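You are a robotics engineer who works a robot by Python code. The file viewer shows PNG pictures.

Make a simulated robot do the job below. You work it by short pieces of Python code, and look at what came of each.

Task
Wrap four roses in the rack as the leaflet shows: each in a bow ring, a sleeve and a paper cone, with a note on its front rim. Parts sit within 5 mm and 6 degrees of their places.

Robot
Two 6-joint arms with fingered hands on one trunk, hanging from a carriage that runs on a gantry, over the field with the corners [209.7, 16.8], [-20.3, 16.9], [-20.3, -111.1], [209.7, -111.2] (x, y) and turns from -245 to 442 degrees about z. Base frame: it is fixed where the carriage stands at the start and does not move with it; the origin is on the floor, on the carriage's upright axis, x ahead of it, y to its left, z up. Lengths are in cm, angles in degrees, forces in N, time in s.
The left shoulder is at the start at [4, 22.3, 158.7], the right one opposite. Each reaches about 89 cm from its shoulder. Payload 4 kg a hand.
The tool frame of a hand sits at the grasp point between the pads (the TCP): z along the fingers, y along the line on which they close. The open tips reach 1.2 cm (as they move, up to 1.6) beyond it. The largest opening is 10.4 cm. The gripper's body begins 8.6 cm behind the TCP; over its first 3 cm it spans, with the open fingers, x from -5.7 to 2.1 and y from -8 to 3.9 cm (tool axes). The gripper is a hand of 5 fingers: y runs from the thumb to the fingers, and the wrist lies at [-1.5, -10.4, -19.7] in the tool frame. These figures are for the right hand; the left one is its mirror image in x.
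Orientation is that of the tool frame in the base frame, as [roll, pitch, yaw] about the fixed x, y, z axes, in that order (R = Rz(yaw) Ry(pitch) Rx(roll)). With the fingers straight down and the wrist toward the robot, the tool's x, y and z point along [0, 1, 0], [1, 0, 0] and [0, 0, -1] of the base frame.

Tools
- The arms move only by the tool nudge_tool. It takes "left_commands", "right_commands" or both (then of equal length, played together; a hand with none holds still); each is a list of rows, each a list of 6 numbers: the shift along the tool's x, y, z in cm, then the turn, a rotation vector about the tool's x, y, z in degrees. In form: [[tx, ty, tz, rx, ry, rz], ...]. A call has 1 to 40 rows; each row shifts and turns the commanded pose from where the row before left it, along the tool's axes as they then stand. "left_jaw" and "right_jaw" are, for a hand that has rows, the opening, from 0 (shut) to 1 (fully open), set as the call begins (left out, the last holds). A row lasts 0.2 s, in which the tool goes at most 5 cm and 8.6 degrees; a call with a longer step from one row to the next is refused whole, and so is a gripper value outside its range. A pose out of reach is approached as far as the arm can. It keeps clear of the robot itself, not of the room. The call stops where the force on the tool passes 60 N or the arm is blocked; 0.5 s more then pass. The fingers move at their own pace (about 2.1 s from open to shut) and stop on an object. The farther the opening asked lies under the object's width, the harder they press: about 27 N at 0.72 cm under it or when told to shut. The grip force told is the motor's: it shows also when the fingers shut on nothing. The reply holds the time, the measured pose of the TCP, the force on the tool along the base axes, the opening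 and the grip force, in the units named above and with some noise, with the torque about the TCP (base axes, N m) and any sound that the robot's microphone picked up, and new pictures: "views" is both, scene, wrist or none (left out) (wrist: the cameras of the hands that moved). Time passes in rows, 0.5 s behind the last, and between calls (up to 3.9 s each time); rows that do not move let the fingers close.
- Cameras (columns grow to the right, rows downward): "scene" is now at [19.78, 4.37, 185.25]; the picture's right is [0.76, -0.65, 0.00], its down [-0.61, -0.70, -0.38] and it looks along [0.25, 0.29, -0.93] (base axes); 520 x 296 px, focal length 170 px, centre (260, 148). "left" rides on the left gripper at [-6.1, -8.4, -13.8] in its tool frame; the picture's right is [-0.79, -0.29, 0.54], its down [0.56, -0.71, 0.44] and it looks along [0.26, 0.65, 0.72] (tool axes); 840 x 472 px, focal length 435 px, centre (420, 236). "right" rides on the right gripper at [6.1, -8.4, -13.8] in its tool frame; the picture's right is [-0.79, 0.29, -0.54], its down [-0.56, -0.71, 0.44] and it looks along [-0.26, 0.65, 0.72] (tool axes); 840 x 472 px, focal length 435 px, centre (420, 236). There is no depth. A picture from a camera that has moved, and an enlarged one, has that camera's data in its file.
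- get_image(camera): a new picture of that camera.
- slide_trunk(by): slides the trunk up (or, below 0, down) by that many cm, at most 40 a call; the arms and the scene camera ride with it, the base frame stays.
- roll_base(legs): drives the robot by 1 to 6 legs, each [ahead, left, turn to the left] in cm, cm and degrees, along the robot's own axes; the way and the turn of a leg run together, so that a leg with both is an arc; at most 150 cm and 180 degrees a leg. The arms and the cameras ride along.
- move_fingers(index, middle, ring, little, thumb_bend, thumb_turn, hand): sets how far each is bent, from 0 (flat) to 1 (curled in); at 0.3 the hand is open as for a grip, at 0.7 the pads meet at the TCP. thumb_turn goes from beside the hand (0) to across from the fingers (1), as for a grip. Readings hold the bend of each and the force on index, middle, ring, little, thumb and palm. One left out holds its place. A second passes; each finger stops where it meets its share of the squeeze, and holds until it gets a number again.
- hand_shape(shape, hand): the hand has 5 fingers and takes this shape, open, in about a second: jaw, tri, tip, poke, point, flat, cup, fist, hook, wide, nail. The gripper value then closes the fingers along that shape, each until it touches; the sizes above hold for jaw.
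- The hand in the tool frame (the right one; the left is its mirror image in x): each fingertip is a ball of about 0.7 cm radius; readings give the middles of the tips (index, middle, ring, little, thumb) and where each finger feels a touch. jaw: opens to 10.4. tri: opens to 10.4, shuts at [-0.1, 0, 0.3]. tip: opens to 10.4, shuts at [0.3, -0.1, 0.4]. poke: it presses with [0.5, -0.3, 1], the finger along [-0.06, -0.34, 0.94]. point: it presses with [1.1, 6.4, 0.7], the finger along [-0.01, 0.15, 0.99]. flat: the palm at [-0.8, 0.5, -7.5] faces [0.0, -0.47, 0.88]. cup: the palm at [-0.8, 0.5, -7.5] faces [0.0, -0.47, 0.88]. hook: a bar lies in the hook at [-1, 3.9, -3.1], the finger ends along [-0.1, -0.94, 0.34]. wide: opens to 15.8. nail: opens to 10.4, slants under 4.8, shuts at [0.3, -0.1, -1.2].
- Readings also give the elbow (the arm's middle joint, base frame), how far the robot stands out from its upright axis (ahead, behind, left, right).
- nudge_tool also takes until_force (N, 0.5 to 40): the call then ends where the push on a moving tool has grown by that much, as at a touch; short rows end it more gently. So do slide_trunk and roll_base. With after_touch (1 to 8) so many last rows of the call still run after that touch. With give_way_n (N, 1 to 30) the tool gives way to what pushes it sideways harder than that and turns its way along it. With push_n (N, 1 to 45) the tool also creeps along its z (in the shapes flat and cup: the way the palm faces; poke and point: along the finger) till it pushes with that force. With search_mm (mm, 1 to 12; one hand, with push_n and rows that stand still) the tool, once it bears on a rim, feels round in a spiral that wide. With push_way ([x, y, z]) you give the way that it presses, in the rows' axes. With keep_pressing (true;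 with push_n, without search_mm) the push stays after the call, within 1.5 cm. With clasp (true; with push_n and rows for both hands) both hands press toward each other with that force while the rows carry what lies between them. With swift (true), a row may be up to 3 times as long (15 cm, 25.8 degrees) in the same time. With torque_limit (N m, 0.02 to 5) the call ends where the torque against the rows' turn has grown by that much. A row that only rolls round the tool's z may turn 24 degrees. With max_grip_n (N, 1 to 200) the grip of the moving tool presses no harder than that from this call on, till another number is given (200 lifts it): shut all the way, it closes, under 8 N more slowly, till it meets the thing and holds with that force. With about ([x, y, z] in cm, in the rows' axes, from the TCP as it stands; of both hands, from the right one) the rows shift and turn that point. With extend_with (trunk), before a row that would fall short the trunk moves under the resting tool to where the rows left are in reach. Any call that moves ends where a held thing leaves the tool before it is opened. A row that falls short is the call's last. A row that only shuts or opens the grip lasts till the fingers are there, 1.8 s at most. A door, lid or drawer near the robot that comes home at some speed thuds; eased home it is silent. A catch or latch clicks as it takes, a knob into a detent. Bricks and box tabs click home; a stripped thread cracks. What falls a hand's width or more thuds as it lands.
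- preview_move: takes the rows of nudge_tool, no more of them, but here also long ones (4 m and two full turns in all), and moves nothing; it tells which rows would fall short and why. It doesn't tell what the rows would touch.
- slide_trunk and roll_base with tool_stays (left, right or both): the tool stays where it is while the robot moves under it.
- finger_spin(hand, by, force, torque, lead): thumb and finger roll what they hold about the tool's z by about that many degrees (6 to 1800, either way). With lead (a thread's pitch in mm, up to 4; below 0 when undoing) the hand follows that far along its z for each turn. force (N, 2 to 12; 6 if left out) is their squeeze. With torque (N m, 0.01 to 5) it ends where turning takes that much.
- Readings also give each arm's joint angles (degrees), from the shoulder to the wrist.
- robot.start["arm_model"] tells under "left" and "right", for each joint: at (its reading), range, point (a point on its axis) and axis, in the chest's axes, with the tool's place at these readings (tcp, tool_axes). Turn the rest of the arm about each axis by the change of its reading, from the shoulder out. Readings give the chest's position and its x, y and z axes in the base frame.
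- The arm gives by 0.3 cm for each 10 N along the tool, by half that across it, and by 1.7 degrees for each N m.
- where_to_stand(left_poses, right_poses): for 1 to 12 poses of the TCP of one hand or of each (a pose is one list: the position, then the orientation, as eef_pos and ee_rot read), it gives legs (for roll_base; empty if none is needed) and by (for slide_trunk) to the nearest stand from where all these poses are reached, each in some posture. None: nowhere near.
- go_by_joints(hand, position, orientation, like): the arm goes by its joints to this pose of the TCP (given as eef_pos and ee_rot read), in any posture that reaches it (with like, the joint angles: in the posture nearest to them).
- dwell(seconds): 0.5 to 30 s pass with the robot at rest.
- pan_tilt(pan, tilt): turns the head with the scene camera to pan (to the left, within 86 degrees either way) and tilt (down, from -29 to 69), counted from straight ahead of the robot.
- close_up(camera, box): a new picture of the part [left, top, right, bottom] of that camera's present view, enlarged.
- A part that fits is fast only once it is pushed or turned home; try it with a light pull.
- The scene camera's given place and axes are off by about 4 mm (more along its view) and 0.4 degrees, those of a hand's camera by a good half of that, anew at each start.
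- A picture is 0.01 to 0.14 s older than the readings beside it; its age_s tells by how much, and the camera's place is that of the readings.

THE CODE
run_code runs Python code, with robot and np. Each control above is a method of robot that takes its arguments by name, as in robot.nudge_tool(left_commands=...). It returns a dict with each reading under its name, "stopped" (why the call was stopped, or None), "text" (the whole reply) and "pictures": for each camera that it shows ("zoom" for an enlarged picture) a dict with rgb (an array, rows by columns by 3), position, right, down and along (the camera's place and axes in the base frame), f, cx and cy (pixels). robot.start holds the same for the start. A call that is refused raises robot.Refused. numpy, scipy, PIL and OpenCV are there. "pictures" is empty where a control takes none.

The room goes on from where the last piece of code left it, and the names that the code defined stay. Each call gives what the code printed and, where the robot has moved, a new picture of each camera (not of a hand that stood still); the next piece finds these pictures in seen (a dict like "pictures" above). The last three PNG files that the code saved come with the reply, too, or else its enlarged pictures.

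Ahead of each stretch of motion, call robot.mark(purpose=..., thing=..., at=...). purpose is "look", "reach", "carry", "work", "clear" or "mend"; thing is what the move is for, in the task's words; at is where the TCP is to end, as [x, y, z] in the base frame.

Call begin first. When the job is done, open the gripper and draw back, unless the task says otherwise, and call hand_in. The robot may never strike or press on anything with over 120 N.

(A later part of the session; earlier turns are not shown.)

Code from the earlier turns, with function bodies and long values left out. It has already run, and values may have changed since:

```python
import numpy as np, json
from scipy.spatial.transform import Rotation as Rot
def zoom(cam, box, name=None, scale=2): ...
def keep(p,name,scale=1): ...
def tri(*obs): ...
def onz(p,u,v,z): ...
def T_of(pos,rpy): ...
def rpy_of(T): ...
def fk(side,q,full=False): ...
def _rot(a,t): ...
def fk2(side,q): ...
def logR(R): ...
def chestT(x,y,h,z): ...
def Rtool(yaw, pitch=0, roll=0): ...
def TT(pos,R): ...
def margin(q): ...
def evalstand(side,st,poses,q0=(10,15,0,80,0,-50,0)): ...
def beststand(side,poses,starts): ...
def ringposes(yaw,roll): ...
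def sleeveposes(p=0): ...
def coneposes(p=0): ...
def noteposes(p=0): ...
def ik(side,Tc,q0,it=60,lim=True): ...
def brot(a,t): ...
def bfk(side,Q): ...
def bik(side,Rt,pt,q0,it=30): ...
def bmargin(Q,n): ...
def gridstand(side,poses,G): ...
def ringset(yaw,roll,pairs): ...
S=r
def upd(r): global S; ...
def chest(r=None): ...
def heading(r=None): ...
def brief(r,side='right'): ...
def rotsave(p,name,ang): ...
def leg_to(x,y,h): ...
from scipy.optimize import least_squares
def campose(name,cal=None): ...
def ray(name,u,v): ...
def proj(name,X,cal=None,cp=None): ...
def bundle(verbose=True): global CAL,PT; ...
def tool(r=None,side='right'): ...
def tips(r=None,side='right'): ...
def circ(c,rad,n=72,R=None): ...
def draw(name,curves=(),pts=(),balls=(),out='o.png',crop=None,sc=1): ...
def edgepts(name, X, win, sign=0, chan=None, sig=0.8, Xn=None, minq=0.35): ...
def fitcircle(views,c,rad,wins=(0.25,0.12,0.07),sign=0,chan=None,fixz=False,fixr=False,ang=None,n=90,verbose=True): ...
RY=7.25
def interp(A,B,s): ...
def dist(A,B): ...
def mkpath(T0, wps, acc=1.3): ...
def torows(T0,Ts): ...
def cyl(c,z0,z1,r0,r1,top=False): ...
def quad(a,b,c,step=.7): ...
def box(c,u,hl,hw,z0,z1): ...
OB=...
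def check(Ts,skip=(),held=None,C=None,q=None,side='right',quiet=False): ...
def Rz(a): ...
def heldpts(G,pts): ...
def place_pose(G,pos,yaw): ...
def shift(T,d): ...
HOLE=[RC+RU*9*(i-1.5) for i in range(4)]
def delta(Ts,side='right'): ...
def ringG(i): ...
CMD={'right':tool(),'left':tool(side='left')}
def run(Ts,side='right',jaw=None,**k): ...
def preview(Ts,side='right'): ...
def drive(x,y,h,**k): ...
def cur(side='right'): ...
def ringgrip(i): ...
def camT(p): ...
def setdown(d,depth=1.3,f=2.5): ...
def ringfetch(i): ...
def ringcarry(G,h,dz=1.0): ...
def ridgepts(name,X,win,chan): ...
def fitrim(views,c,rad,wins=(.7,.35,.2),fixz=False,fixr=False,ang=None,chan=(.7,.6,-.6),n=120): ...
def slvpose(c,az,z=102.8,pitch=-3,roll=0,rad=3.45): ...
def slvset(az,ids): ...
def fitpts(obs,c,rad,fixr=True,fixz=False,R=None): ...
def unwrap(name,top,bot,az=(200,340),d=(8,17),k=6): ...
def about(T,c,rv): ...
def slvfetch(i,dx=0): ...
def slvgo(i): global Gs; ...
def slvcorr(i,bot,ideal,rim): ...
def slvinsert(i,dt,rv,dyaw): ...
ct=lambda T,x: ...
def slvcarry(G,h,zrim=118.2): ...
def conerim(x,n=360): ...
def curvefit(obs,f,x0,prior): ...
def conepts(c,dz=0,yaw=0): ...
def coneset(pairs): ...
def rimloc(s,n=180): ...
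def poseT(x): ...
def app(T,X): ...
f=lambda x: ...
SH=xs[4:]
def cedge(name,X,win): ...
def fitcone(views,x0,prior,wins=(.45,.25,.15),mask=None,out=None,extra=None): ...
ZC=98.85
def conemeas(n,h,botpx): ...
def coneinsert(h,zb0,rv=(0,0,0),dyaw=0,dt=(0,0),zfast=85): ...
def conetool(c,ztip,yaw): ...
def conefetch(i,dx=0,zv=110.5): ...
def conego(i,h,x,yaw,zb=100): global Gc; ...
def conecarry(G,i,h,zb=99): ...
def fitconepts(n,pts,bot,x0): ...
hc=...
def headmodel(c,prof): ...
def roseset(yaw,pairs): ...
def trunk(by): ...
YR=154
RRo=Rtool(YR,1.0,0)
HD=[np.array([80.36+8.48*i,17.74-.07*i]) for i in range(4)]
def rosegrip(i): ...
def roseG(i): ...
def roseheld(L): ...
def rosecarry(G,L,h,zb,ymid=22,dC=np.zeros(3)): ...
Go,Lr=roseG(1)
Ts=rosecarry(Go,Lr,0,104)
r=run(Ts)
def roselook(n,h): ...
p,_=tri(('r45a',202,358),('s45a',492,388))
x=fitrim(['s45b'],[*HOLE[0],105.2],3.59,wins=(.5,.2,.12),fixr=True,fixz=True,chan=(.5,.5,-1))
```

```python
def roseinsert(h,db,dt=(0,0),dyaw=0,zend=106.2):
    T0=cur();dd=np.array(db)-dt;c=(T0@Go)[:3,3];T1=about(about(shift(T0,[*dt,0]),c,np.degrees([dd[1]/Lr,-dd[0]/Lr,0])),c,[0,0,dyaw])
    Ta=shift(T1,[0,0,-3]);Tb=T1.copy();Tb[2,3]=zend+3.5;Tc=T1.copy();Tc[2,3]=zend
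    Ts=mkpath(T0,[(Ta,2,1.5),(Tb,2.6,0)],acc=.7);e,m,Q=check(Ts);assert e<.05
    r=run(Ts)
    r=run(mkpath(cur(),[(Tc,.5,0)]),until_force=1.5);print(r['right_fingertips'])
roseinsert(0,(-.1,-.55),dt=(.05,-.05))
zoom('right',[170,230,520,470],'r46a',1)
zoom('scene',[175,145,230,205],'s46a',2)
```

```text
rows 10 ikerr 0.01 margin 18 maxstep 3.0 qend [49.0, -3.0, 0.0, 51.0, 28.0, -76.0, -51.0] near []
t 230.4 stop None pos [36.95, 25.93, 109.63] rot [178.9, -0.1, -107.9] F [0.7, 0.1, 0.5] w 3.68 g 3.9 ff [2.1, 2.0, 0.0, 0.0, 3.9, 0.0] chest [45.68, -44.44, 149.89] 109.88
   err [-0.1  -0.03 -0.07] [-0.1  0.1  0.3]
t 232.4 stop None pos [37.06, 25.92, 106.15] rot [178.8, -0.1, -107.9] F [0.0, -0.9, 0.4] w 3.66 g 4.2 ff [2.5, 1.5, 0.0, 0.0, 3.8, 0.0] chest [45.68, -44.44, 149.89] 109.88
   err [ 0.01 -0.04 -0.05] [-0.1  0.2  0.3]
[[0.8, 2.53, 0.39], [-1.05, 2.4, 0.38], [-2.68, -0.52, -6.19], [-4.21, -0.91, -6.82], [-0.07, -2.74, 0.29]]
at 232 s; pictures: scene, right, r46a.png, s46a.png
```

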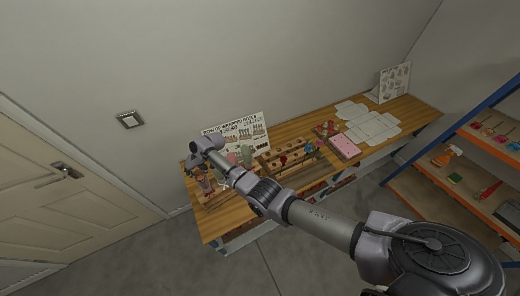

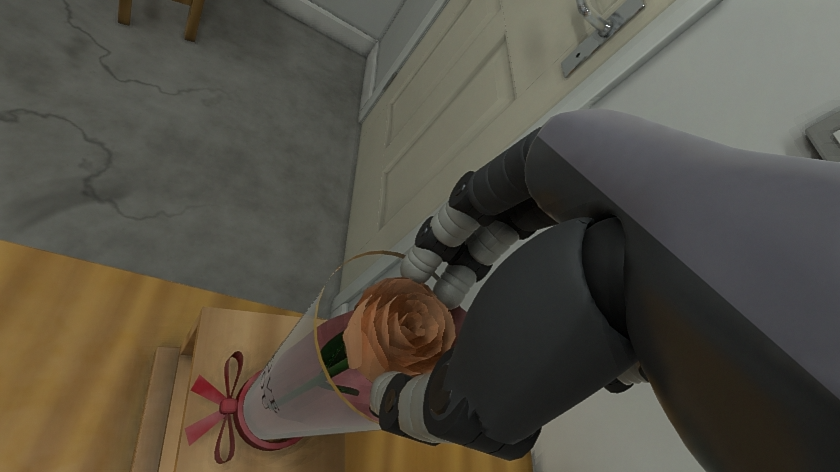

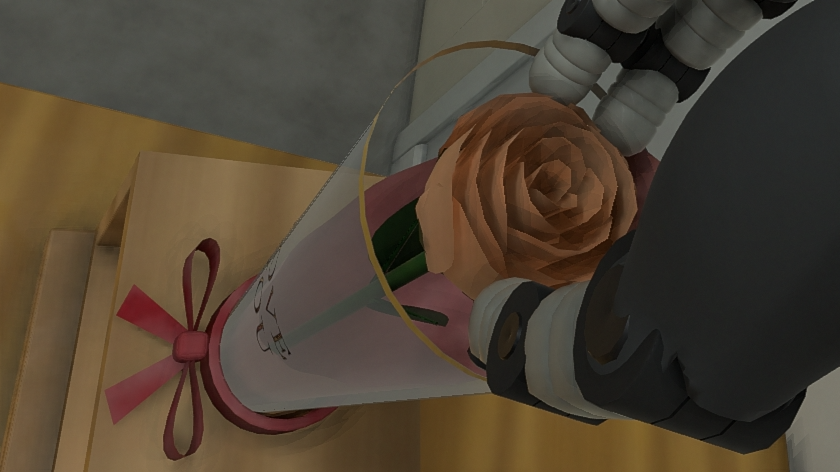

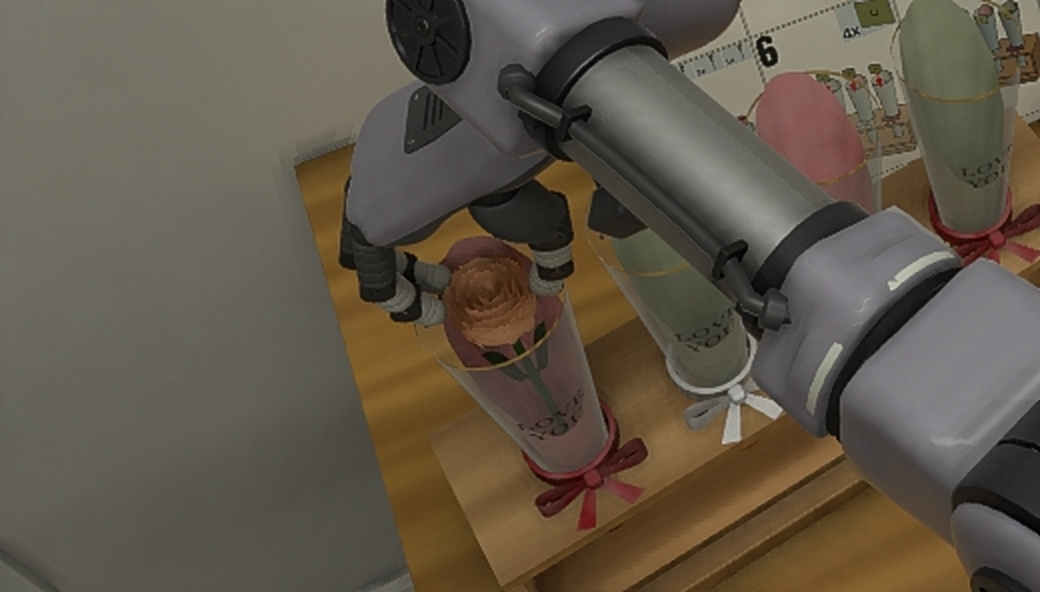

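```python
robot.mark(purpose='clear',thing='peach rose',at=shift(cur(),[0,0,4])[:3,3].tolist())
T0=cur();r=run([T0]*2+mkpath(T0,[(shift(T0,[0,0,3.5]),1.5,0)]),jaw=0.45);print(r['text'][-400:])
zoom('right',[170,260,520,470],'r47a',1)
zoom('scene',[175,145,230,205],'s47a',2)
```

```text
t 234.9 stop None pos [37.18, 25.93, 109.82] rot [178.8, 0.0, -107.9] F [-0.7, 0.1, -0.3] w 4.71 g 0.0 ff [0.0, 0.0, 0.0, 0.0, 0.0, 0.1] chest [45.68, -44.44, 149.89] 109.88
   err [ 0.13 -0.03  0.12] [0.  0.2 0.3]
, 28.0, -76.0, -51.6]
right_elbow: [54.32, -7.3, 129.77]
right joints allow a turn about the tool's z of: [120.0, -20.0]
trunk travel left (down, up): [-67.2, 12.8]
robot x, y, heading: [45.46, -44.22, 109.8]
stands out: [75.2, 9.4, 42.1, 30.4]
chest position: [45.68, -44.44, 149.89]
chest axes: [[-0.3401, 0.9404, -0.0001], [-0.9404, -0.3401, 0.0], [0.0, 0.0001, 1.0]]
head pan, tilt: [-48.1, 52.0]
at 235 s; pictures: scene, right, r47a.png, s47a.png
```

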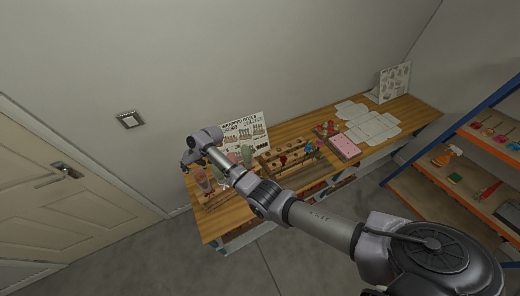

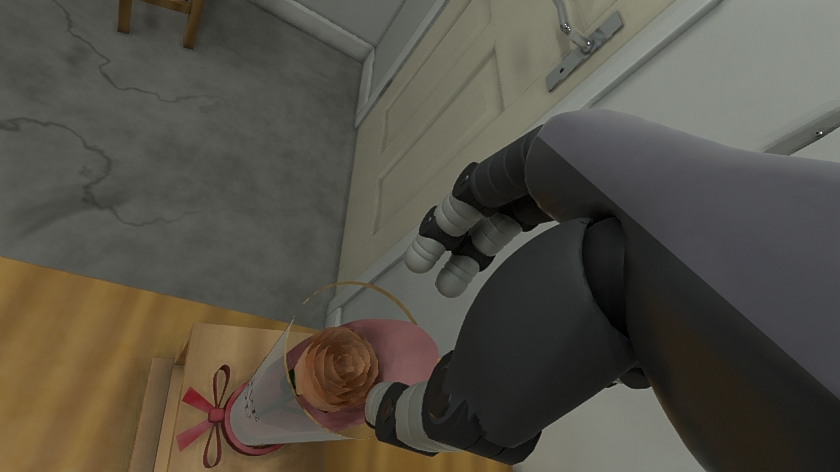

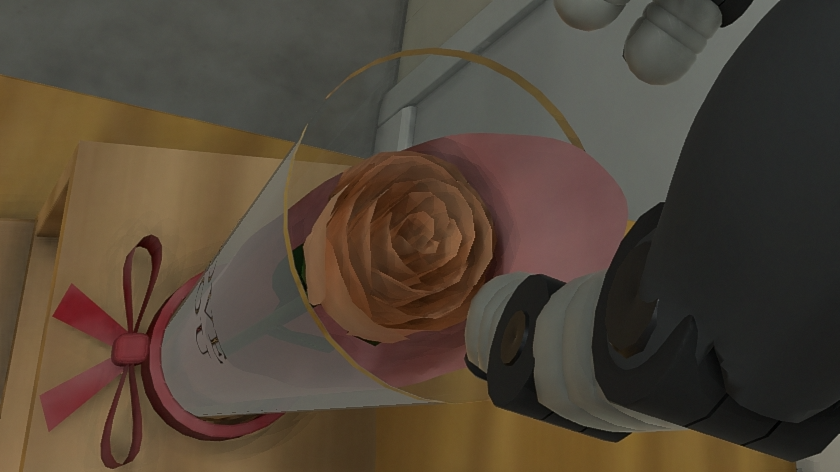

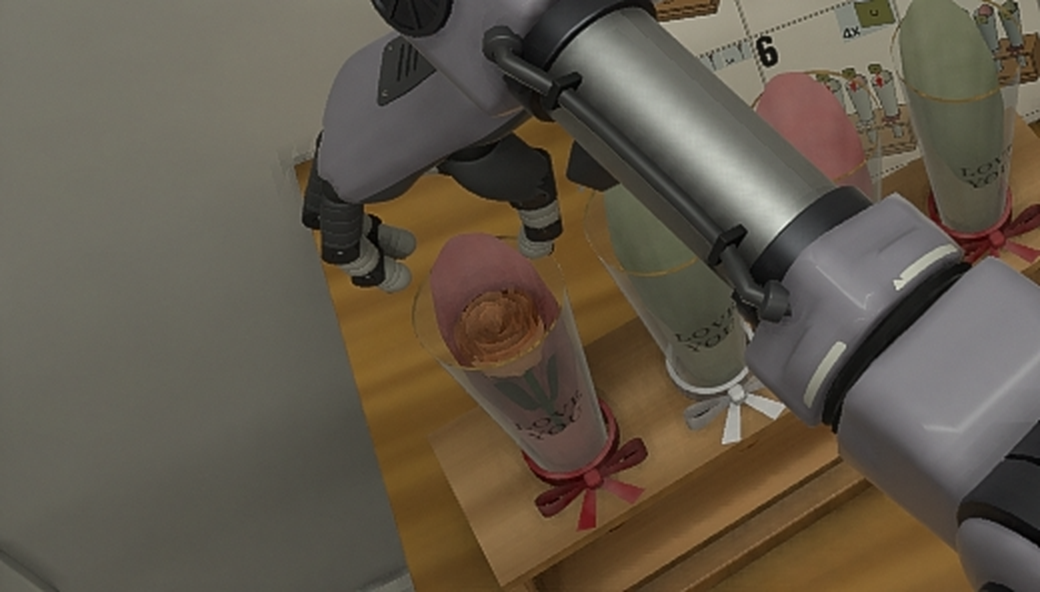

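```python
a,_=tri(('r46a',556,183),('s46a',490,281));b,_2=tri(('r47a',424,234),('s47a',497,313));print(a,_,b,_2,b-a,b[:2]-HOLE[0])
a2,_=tri(('r46a',526,195),('s46a',489,299));b2,_2=tri(('r47a',401,247),('s47a',499,332));print(a2,_,b2,_2,b2-a2,b2[:2]-HOLE[0])
def rosefetch(i,zv=110):
    T0=cur();Tg=TT([*HD[i],101.2],RRo);w1=T0.copy();w1[2,3]=max(zv,T0[2,3]+.5)
    w2=interp(w1,Tg,.8);w2[:3,3]=[min(73,Tg[0,3]-6),21,zv+.5];w3=shift(Tg,[0,0,5.5])
    return mkpath(T0,[(w1,1.6,1.5),(w2,4.3,4),(w3,4,3),(Tg,1.2,0)])
Ts=rosefetch(0);e,m,Q=check(Ts);assert e<.05 and m>3
robot.mark(purpose='reach',thing='red rose',at=Ts[-1][:3,3].tolist())
r=run(Ts,jaw=0.58)
zoom('right',[230,210,570,470],'r48a',1)
draw('r48a',curves=headmodel(HD[0],[(101.5,1.5),(100.5,2.1),(99.4,2.1),(98.2,1.6)]),out='a.png')
```

```text
[ 37.6   25.29 107.63] [0.05, 0.05] [ 37.1   25.78 104.17] [0.01, 0.01] [-0.5   0.49 -3.46] [ 0.09206682 -0.10631392]
[ 37.1   25.74 105.67] [0.01, 0.01] [ 36.67  26.31 101.65] [0.02, 0.02] [-0.43  0.57 -4.02] [-0.33793318  0.42368608]
rows 17 ikerr 0.0 margin 21 maxstep 6.0 qend [13.0, 46.0, 0.0, 69.0, 79.0, -70.0, -66.0] near []
t 239.0 stop None pos [80.29, 17.83, 101.12] rot [178.8, 0.0, -115.8] F [0.0, 1.0, 0.4] w 5.8 g 0.0 ff [0.0, 0.0, 0.0, 0.1, 0.1, 0.1] chest [45.67, -44.44, 149.9] 109.88
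   err [-0.07  0.09 -0.08] [0.1 0.2 0.2]
at 239 s; pictures: scene, right, r48a.png, a.png
```

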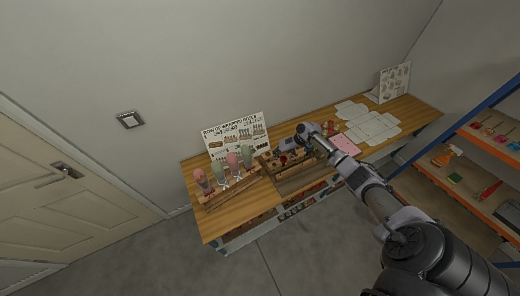

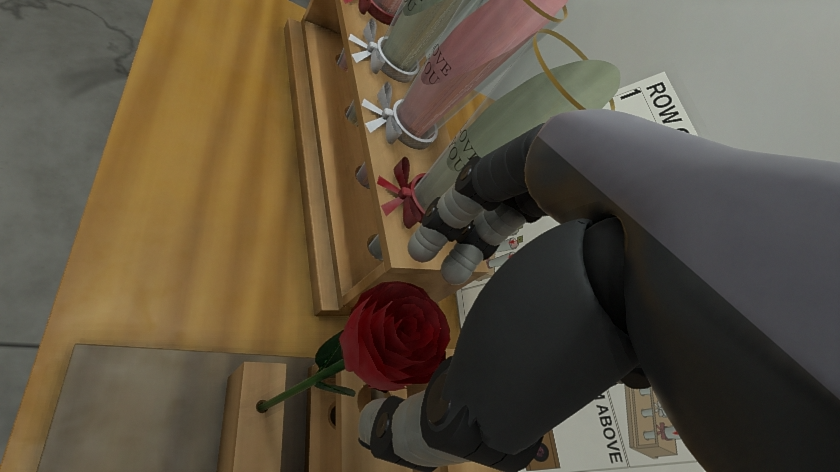

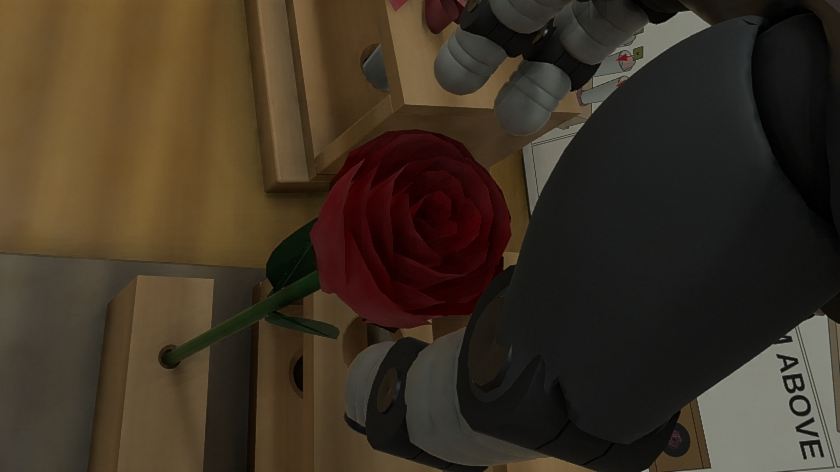

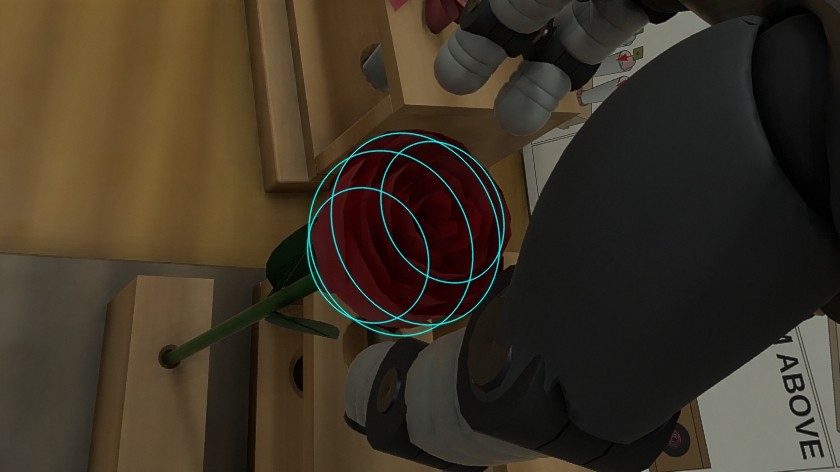

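```python
zoom('scene',[182,155,226,200],'s48a',2)
draw('s48a',curves=headmodel(HOLE[0],[(z+1.25,r) for z,r in[(101.5,1.5),(100.5,2.1),(99.4,2.1),(98.2,1.6)]])+[circ([*HOLE[0],105.2],3.59)],out='a.png',crop=[300,50,740,500],sc=2)
draw('r47a',curves=headmodel(HOLE[0],[(z+1.25,r) for z,r in[(101.5,1.5),(100.5,2.1),(99.4,2.1),(98.2,1.6)]])+[circ([*HOLE[0],105.2],3.59),app(TT([*HOLE[0],ZC+1.25],Rz(RY)),rimloc(SH))],out='b.png')
```

```text
at 239 s; pictures: s48a.png, a.png, b.png
```

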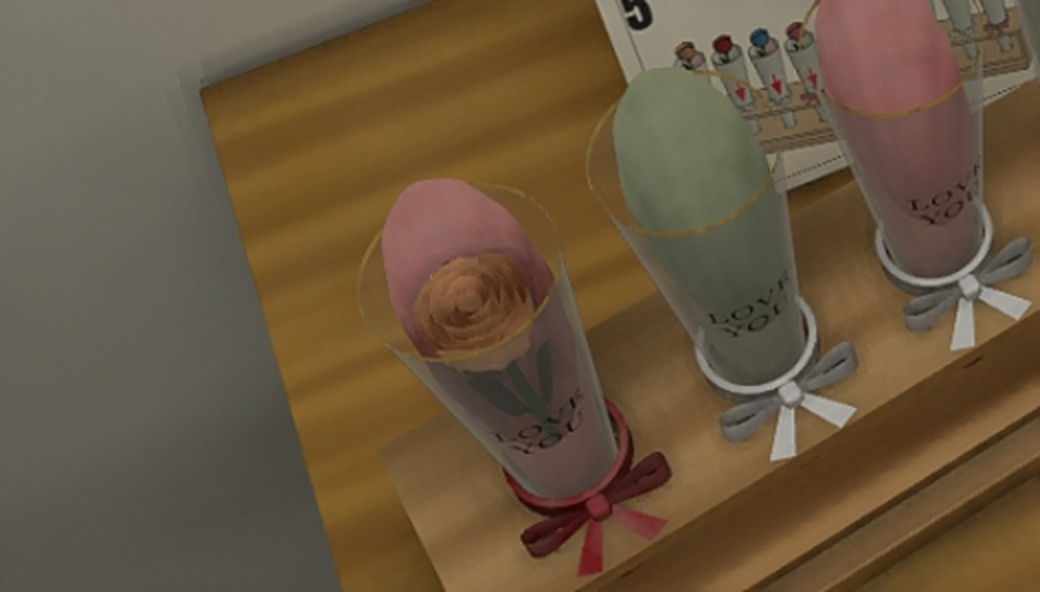

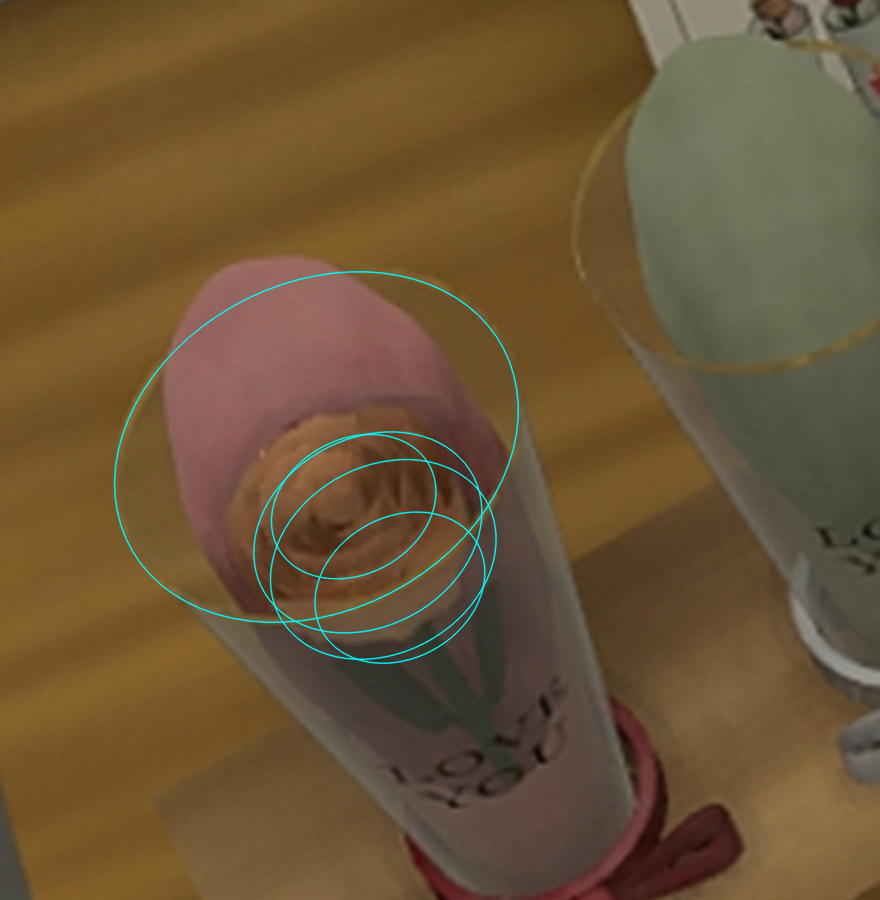

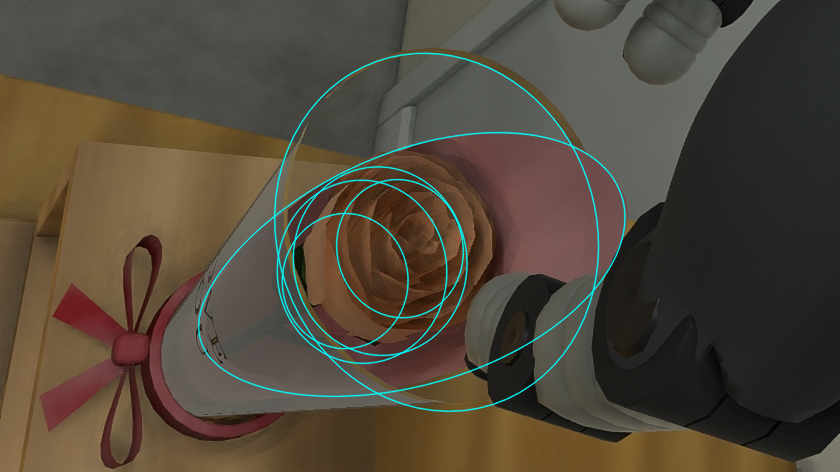

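```python
def rosego(i,h,name,zb=104):
    global Go,Lr
    r=run([cur()]*4,jaw=0.2,max_grip_n=4);print(r['right_fingertips'],r['right_touch'])
    ff=r['right_finger forces'];assert ff[4]>2.5 and min(ff[:2])>.5 and 3.2<r['right_width']<4.2
    Go,Lr=roseG(i)
    Ts=rosecarry(Go,Lr,h,zb);e,m,Q=check(Ts,skip=['rose%d'%i,'rosestand'],held=heldpts(Go,roseheld(Lr)));assert e<.05 and m>3
    robot.mark(purpose='carry',thing=name,at=[*HOLE[h],106.2])
    r=run(Ts);print(r['right_fingertips']);del OB['rose%d'%i]
def roseG(i):
    f=np.array(S['right_fingertips'])[[0,1,4]]
    s=least_squares(lambda c:np.linalg.norm(f[:,:2]-c,axis=1)-2.72,[0,0]).x
    top=app(tool(),[[*s,f[:,2].mean()]])[0];hole=np.array([80.2+8.5*i,17.6-.07*i,82.15])
    ax=top-hole;ax/=np.linalg.norm(ax);R=Rot.from_rotvec(np.cross([0,0,1],ax)).as_matrix()@Rz(-.5)
    L=top[2]-77.25;print('head',np.round(top,2),'lean',np.round(np.degrees(ax[:2]),2),'L',round(L,2))
    return np.linalg.inv(tool())@TT(top,R),L
rosego(0,1,'red rose')
b=roselook('r49a',1)
zoom('right',[150,190,400,400],'r49b',1)
zoom('scene',[172,135,232,195],'s49a',2)
```

```text
t 240.6 stop None pos [80.3, 17.83, 101.14] rot [178.8, 0.0, -115.9] F [-1.2, -0.6, 0.0] w 3.87 g 3.3 ff [1.9, 1.0, 0.1, 0.0, 2.8, 0.1] chest [45.68, -44.44, 149.89] 109.88
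   err [-0.06  0.09 -0.06] [0.1 0.2 0.1]
[[0.76, 2.7, 0.52], [-0.97, 2.57, 0.44], [-2.56, -0.7, -5.94], [-4.22, -0.9, -6.67], [-0.02, -2.76, 0.22]] [[0.69, 2.11, 0.37], [-0.8, 2.0, 0.36], None, None, [0.08, -2.13, 0.23]]
head [ 80.24  17.79 100.75] lean [0.13 0.59] L 23.5
rows 21 ikerr 0.01 margin 7 maxstep 7.0 qend [55.0, 8.0, 0.0, 73.0, 37.0, -102.0, -41.0] near []
t 245.3 stop None pos [46.06, 27.11, 127.95] rot [178.5, 0.7, -108.0] F [0.5, 0.7, -0.6] w 3.61 g 2.9 ff [2.1, 1.0, 0.0, 0.1, 2.9, 0.0] chest [45.68, -44.44, 149.9] 109.88
   err [0.07 0.05 0.06] [0.2 0.1 0.2]
[[0.76, 2.7, 0.52], [-0.97, 2.57, 0.44], [-2.56, -0.7, -5.94], [-4.16, -0.81, -6.74], [-0.14, -2.69, 0.3]]
head [  0.07   0.05 127.56] bottom [  0.02   0.11 104.06]
at 245 s; pictures: scene, right, a.png, r49b.png, s49a.png
```

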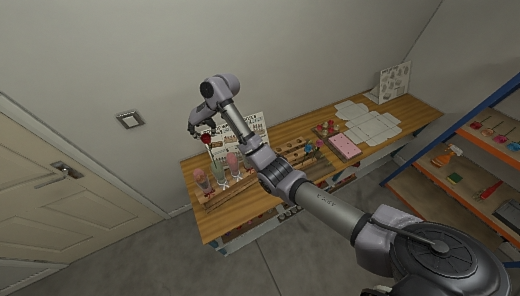

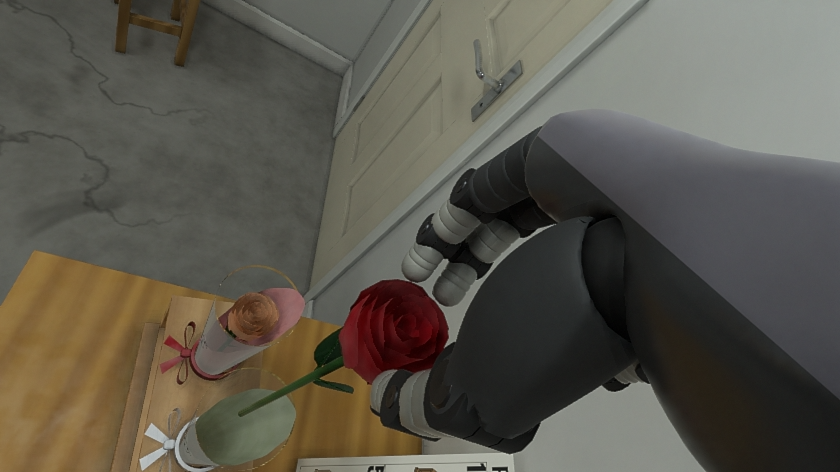

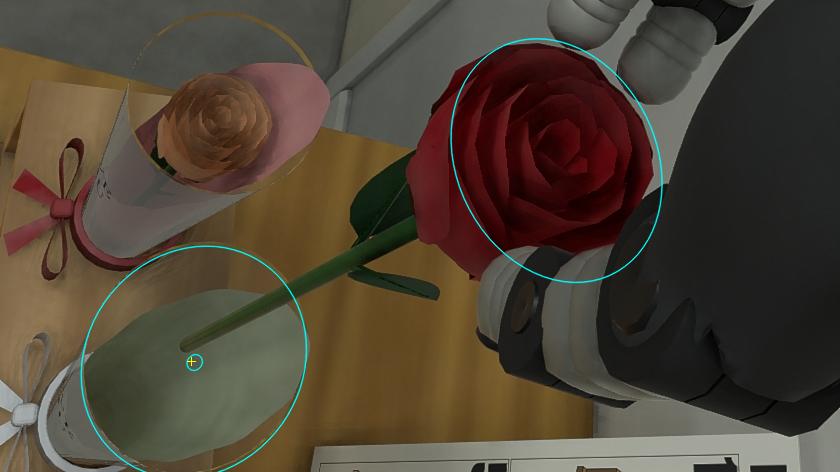

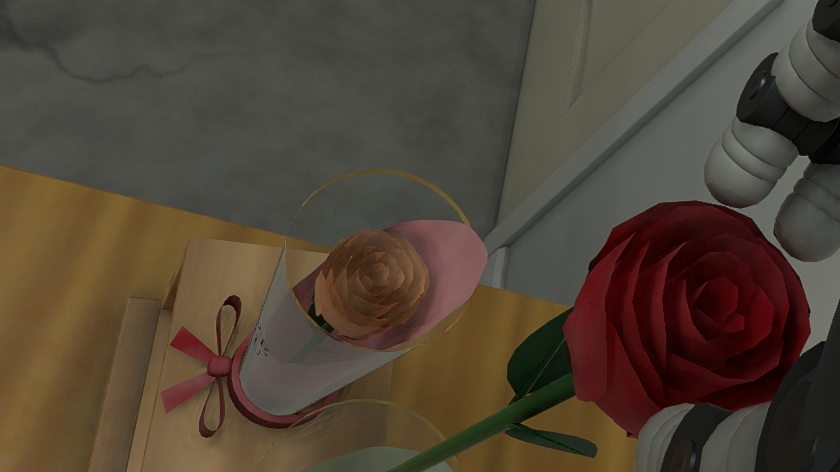

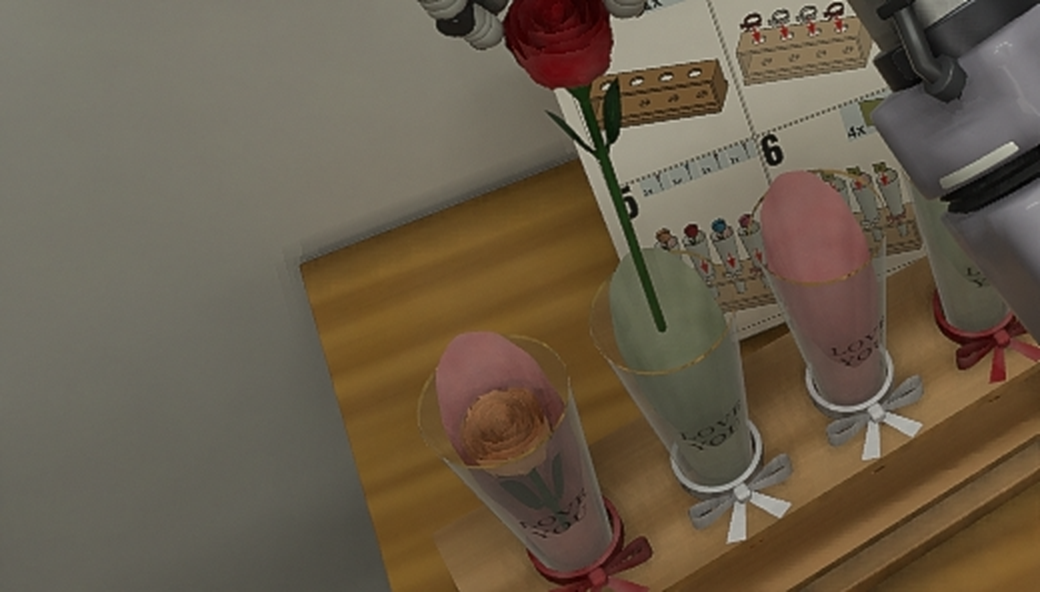

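```python
p,_=tri(('r49a',185,347),('s49a',662,329));print(p,_,p[:2]-HOLE[1],onz('r49a',185,347,103.9)[:2]-HOLE[1],onz('s49a',662,329,103.9)[:2]-HOLE[1])
print('bud',tri(('r49b',380,272),('s48a',473,298),('r47a',424,234)),HOLE[0])
print('silh',tri(('r49b',372,285),('s48a',474,311),('r47a',401,247)))
print('in stand bud',tri(('r43a',405,245),*hc[1]),'held',tri(('r45a',572,146),('s45b',384,113)),tri(('r46a',556,183),('s46a',490,283)))
for z in (101.9,102.2,102.6,103): print(z,[np.round(onz(*o,z)[:2]-HOLE[0],2).tolist() for o in [('r49b',380,272),('s48a',473,298),('r47a',424,234)]])
for n in ('r49b','r47a','s48a'):
    x=fitrim([n],[*HOLE[0],105.2],3.59,wins=(.5,.2,.12),fixr=True,fixz=True,chan=(.5,.5,-1));print(x[:2]-HOLE[0])
```

```text
[ 45.56  26.67 104.13] [0.04, 0.04] [-0.37597773 -0.35210464] [-0.45597773 -0.28210464] [-0.33597773 -0.22210464]
bud (array([ 36.77,  26.26, 102.89]), [0.16, 0.24, 0.08]) [37.00793318 25.88631392]
silh (array([ 36.66,  26.43, 101.46]), [0.04, 0.03, 0.06])
in stand bud (array([ 88.82,  17.79, 100.67]), [0.19, 0.05, 0.12, 0.08, 0.08, 0.09]) held (array([ 37.15,  25.7 , 127.99]), [0.09, 0.09]) (array([ 37.55,  25.32, 107.49]), [0.01, 0.01])
101.9 [[-0.79, 0.68], [-0.15, 0.81], [-0.64, 0.84]]
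102.2 [[-0.66, 0.62], [-0.13, 0.62], [-0.55, 0.71]]
102.6 [[-0.5, 0.54], [-0.09, 0.36], [-0.41, 0.54]]
103 [[-0.34, 0.46], [-0.05, 0.1], [-0.28, 0.37]]
['r49b'] [ 36.96  26.04 105.2    3.59] [74] 0.27
[-0.05120174  0.14896714]
['r47a'] [ 36.89  26.07 105.2    3.59] [73] 0.18
[-0.11345182  0.18117065]
['s48a'] [ 37.06  25.93 105.2    3.59] [45] 0.18
[0.05582527 0.04005704]
at 245 s; pictures: none, as the robot has not moved
```

```python
roseinsert(1,(.45,.22),dt=(0,-.05),zend=106.1)
zoom('right',[170,230,520,470],'r50a',1)
zoom('right',[120,60,400,330],'r50b',1)
```

```text
rows 10 ikerr 0.01 margin 14 maxstep 3.0 qend [45.0, 6.0, 0.0, 59.0, 34.0, -81.0, -55.0] near []
t 247.6 stop None pos [46.04, 27.11, 109.66] rot [179.1, 1.4, -108.0] F [-0.5, -0.2, -0.3] w 3.81 g 3.2 ff [1.7, 1.0, 0.0, 0.0, 2.7, 0.0] chest [45.68, -44.45, 149.89] 109.88
   err [0.06 0.1  0.06] [-0.   0.4  0.1]
t 249.6 stop None pos [46.08, 27.1, 106.1] rot [179.2, 1.6, -108.0] F [-0.1, -0.8, 0.2] w 3.75 g 2.7 ff [1.8, 1.2, 0.1, 0.1, 3.0, 0.0] chest [45.68, -44.43, 149.89] 109.88
   err [0.1  0.09 0.  ] [0.1 0.3 0.1]
[[0.76, 2.7, 0.52], [-0.97, 2.57, 0.44], [-2.56, -0.7, -5.94], [-4.16, -0.81, -6.74], [0.0, -2.67, 0.32]]
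at 250 s; pictures: scene, right, r50a.png, r50b.png
```

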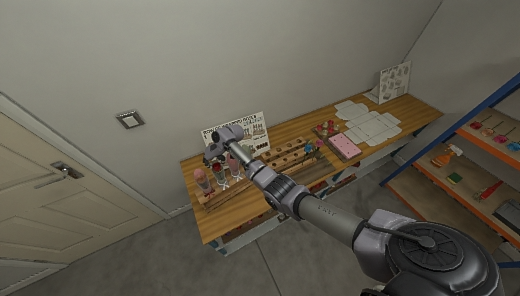

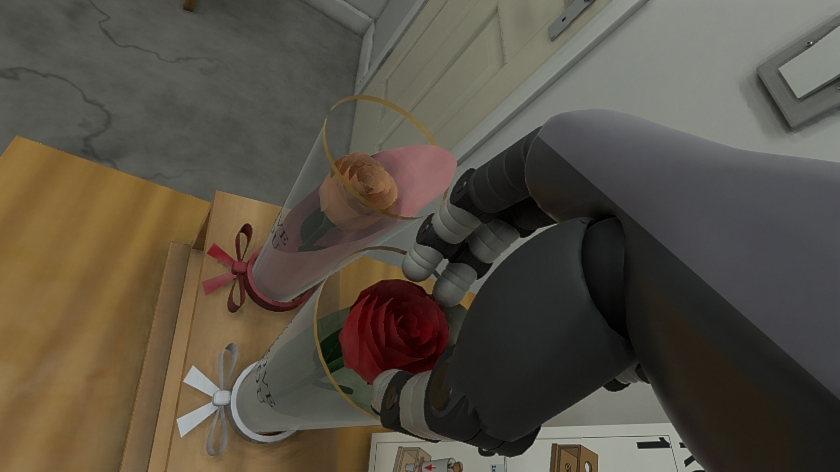

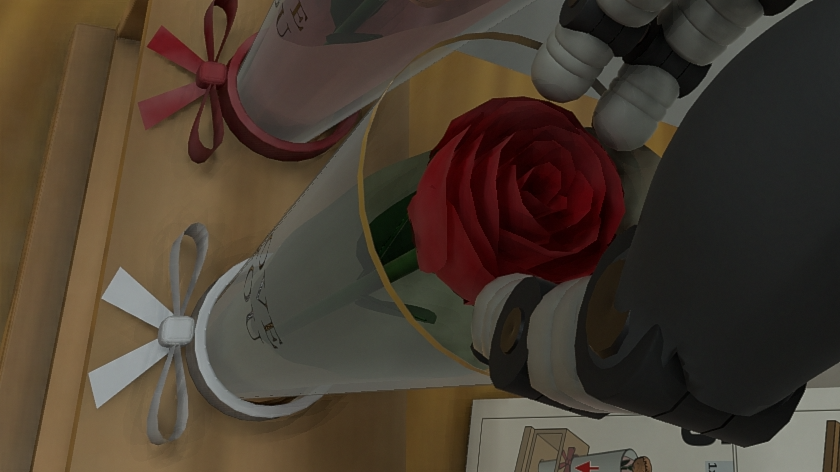

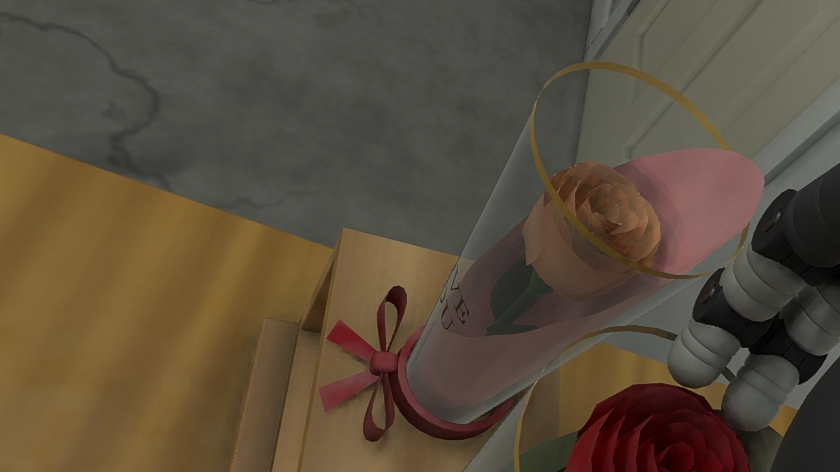

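```python
x=fitrim(['r50b'],[*HOLE[0],105.2],3.59,wins=(.5,.2,.12),fixr=True,fixz=True,chan=(.5,.5,-1));print(x[:2]-HOLE[0])
x=fitrim(['r50b','r49b','r47a','s48a'],[*HOLE[0],105.2],3.59,wins=(.5,.2,.12),fixr=True,chan=(.5,.5,-1));print(x[:2]-HOLE[0])
print('bud',tri(('r50b',610,205),('r49b',380,272),('s48a',473,298),('r47a',424,234)))
print('silh',tri(('r50b',592,228),('r49b',372,285),('s48a',474,311),('r47a',401,247)))
zoom('right',[300,135,420,245],'r50c',1)
for dz in (1.25,):
    draw('r50c',curves=headmodel(HOLE[0]+[-.35,.5],[(z+dz,r) for z,r in[(101.5,1.5),(100.5,2.1),(99.4,2.1),(98.2,1.6)]])+[circ(x[:3],3.59)],out='a.png')
```

```text
['r50b'] [ 36.93  26.1  105.2    3.59] [99] 0.38
[-0.07819654  0.21601701]
['r50b', 'r49b', 'r47a', 's48a'] [ 36.9   26.08 105.15   3.59] [98, 79, 73, 42] 0.53
[-0.10912674  0.19144938]
bud (array([ 36.77,  26.2 , 102.92]), [0.12, 0.19, 0.22, 0.11])
silh (array([ 36.67,  26.36, 101.47]), [0.16, 0.1, 0.06, 0.03])
at 250 s; pictures: r50c.png, a.png
```

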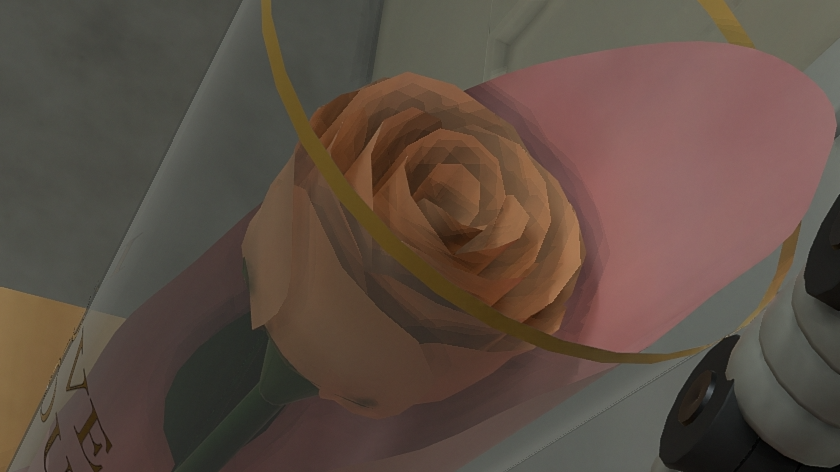

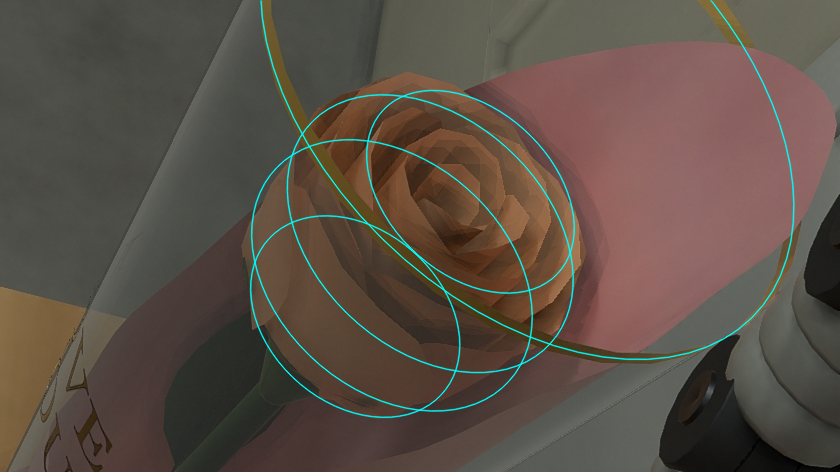

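```python
for st in ([60,-44.3,110,150],[62,-44.3,110,150],[63.5,-44.3,110,150],[62,-46,110,150]):
    print(st,[round(evalstand('right',st,roseset(YR,[pr]),(30,20,0,70,0,-75,-45))[0]) for pr in [(2,2),(3,3)]])
dC=np.array([62.3-chest()[0,3],-45.2-chest()[1,3],0])
T0=cur();Tg=TT([*HD[2],101.15],RRo);Tv=shift(Tg,-dC+[0,0,4.5]);w1=T0.copy();w1[2,3]=110;w2=interp(w1,Tv,.8);w2[:3,3]=[72,22,110.3]
Ts=[T0]*2+mkpath(T0,[(w1,1.6,1.8),(w2,4.3,4),(Tv,3.5,0)]);e,m,Q=check(Ts,skip=['rc1','rs1']);check([shift(Tv,dC),Tg],C=shift(chest(),dC),q=Q[-1],skip=['rose2']);assert e<.05 and m>3
robot.mark(purpose='clear',thing='red rose',at=w1[:3,3].tolist())
r=run(Ts[:2]+[shift(T0,[0,0,.3])],jaw=0.45)
zoom('right',[170,230,520,470],'r51a',1)
```

```text
[60, -44.3, 110, 150] [8, 8]
[62, -44.3, 110, 150] [4, 7]
[63.5, -44.3, 110, 150] [-30, 6]
[62, -46, 110, 150] [-32, -31]
rows 15 ikerr 0.0 margin 29 maxstep 6.0 qend [12.0, 51.0, 0.0, 74.0, 82.0, -72.0, -61.0] near []
rows 2 ikerr 0.01 margin 43 maxstep 8.0 qend [15.0, 46.0, 0.0, 66.0, 79.0, -71.0, -68.0] near []
t 252.4 stop None pos [46.01, 27.11, 106.44] rot [179.2, 1.6, -107.9] F [1.0, 0.2, 0.1] w 4.72 g 0.0 ff [0.0, 0.0, 0.1, 0.0, 0.1, 0.0] chest [45.68, -44.43, 149.89] 109.88
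   err [0.03 0.1  0.04] [0.1 0.3 0.2]
at 253 s; pictures: scene, right, r51a.png
```

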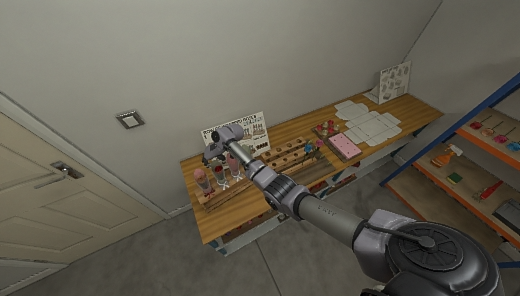

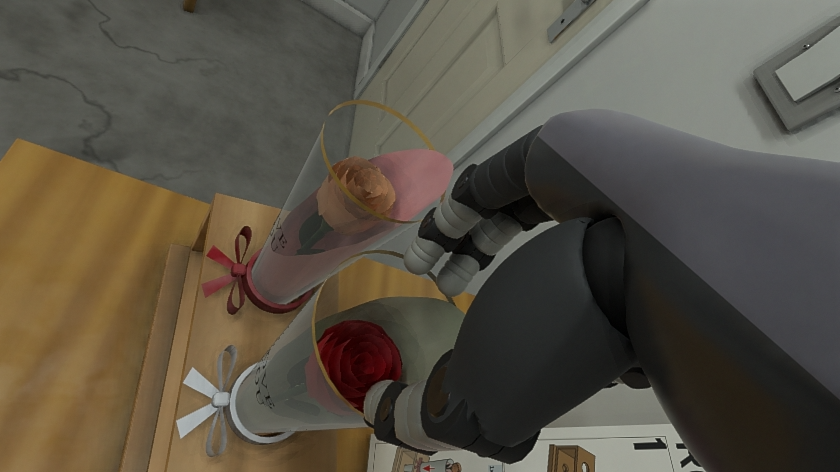

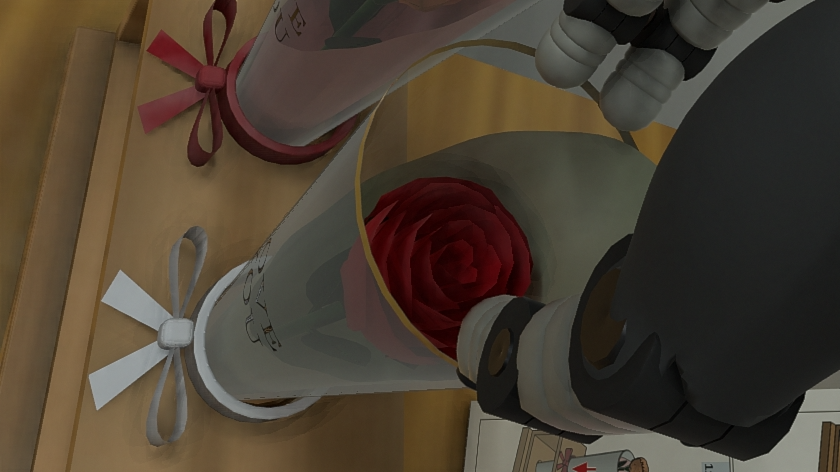

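```python
best=[]
for x in (55,57,59,61):
  for y in (-46,-44,-42):
    best.append((min(round(evalstand('right',[x,y,110,150],roseset(YR,[pr]),(30,20,0,70,0,-75,-45))[0]) for pr in [(2,2),(3,3)]),x,y))
best.sort(reverse=True);print(best[:5]);_,bx,by=best[0]
dC=np.array([bx-chest()[0,3],by-chest()[1,3],0])
T0=cur();Tg=TT([*HD[2],101.1],RRo);Tv=shift(Tg,-dC+[0,0,4.5]);w1=T0.copy();w1[2,3]=110;w2=interp(w1,Tv,.8);w2[:3,3]=[72,22,110.3]
Ts=mkpath(T0,[(w1,1.6,1.8),(w2,4.3,4),(Tv,3.5,0)]);e,m,Q=check(Ts);check([shift(Tv,dC),Tg],C=shift(chest(),dC),q=Q[-1],skip=['rose2']);assert e<.05 and m>3
robot.mark(purpose='reach',thing='blue rose',at=Tg[:3,3].tolist())
r=run(Ts,jaw=0.58);r=drive(bx,by,110);CMD['right']=tool()
r=run(mkpath(cur(),[(shift(Tg,[0,0,2.5]),1.4,1.2),(Tg,1.2,0)]))
zoom('right',[230,210,570,470],'r52a',1)
draw('r52a',curves=headmodel(HD[2],[(101.5,1.5),(100.5,2.1),(99.4,2.1),(98.2,1.6)]),out='a.png')
zoom('scene',[160,150,240,215],'s52a',2)
```

```text
[(9, 59, -44), (8, 61, -42), (7, 61, -44), (7, 59, -42), (7, 57, -42)]
rows 14 ikerr 0.0 margin 29 maxstep 6.0 qend [10.0, 55.0, 0.0, 72.0, 88.0, -71.0, -65.0] near []
rows 2 ikerr 0.01 margin 41 maxstep 9.0 qend [13.0, 49.0, 0.0, 63.0, 84.0, -71.0, -72.0] near []
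t 256.0 stop None pos [84.01, 17.45, 105.54] rot [178.7, -0.3, -115.9] F [-0.5, 0.6, 0.9] w 5.9 g 0.0 ff [0.1, 0.0, 0.0, 0.0, 0.1, 0.0] chest [45.67, -44.44, 149.9] 109.88
   err [ 0.01  0.28 -0.06] [-0.1  0.4  0.1]
t 257.5 stop None pos [97.16, 17.87, 105.57] rot [178.7, -0.3, -115.8] F [0.3, 0.2, 0.1] w 5.9 g 0.0 ff [0.1, 0.0, 0.1, 0.1, 0.0, 0.0] chest [58.92, -43.87, 149.98] 110.01
   err [ 0.04  0.04 -0.12]
t 258.8 stop None pos [97.48, 17.45, 101.09] rot [179.1, 0.0, -115.9] F [-0.1, 0.5, 1.2] w 5.9 g 0.0 ff [0.0, 0.1, 0.0, 0.0, 0.0, 0.0] chest [58.95, -43.87, 149.98] 110.02
   err [ 0.16 -0.15 -0.01] [-0.  -0.1  0.1]
at 259 s; pictures: scene, right, left, r52a.png, a.png, s52a.png
```

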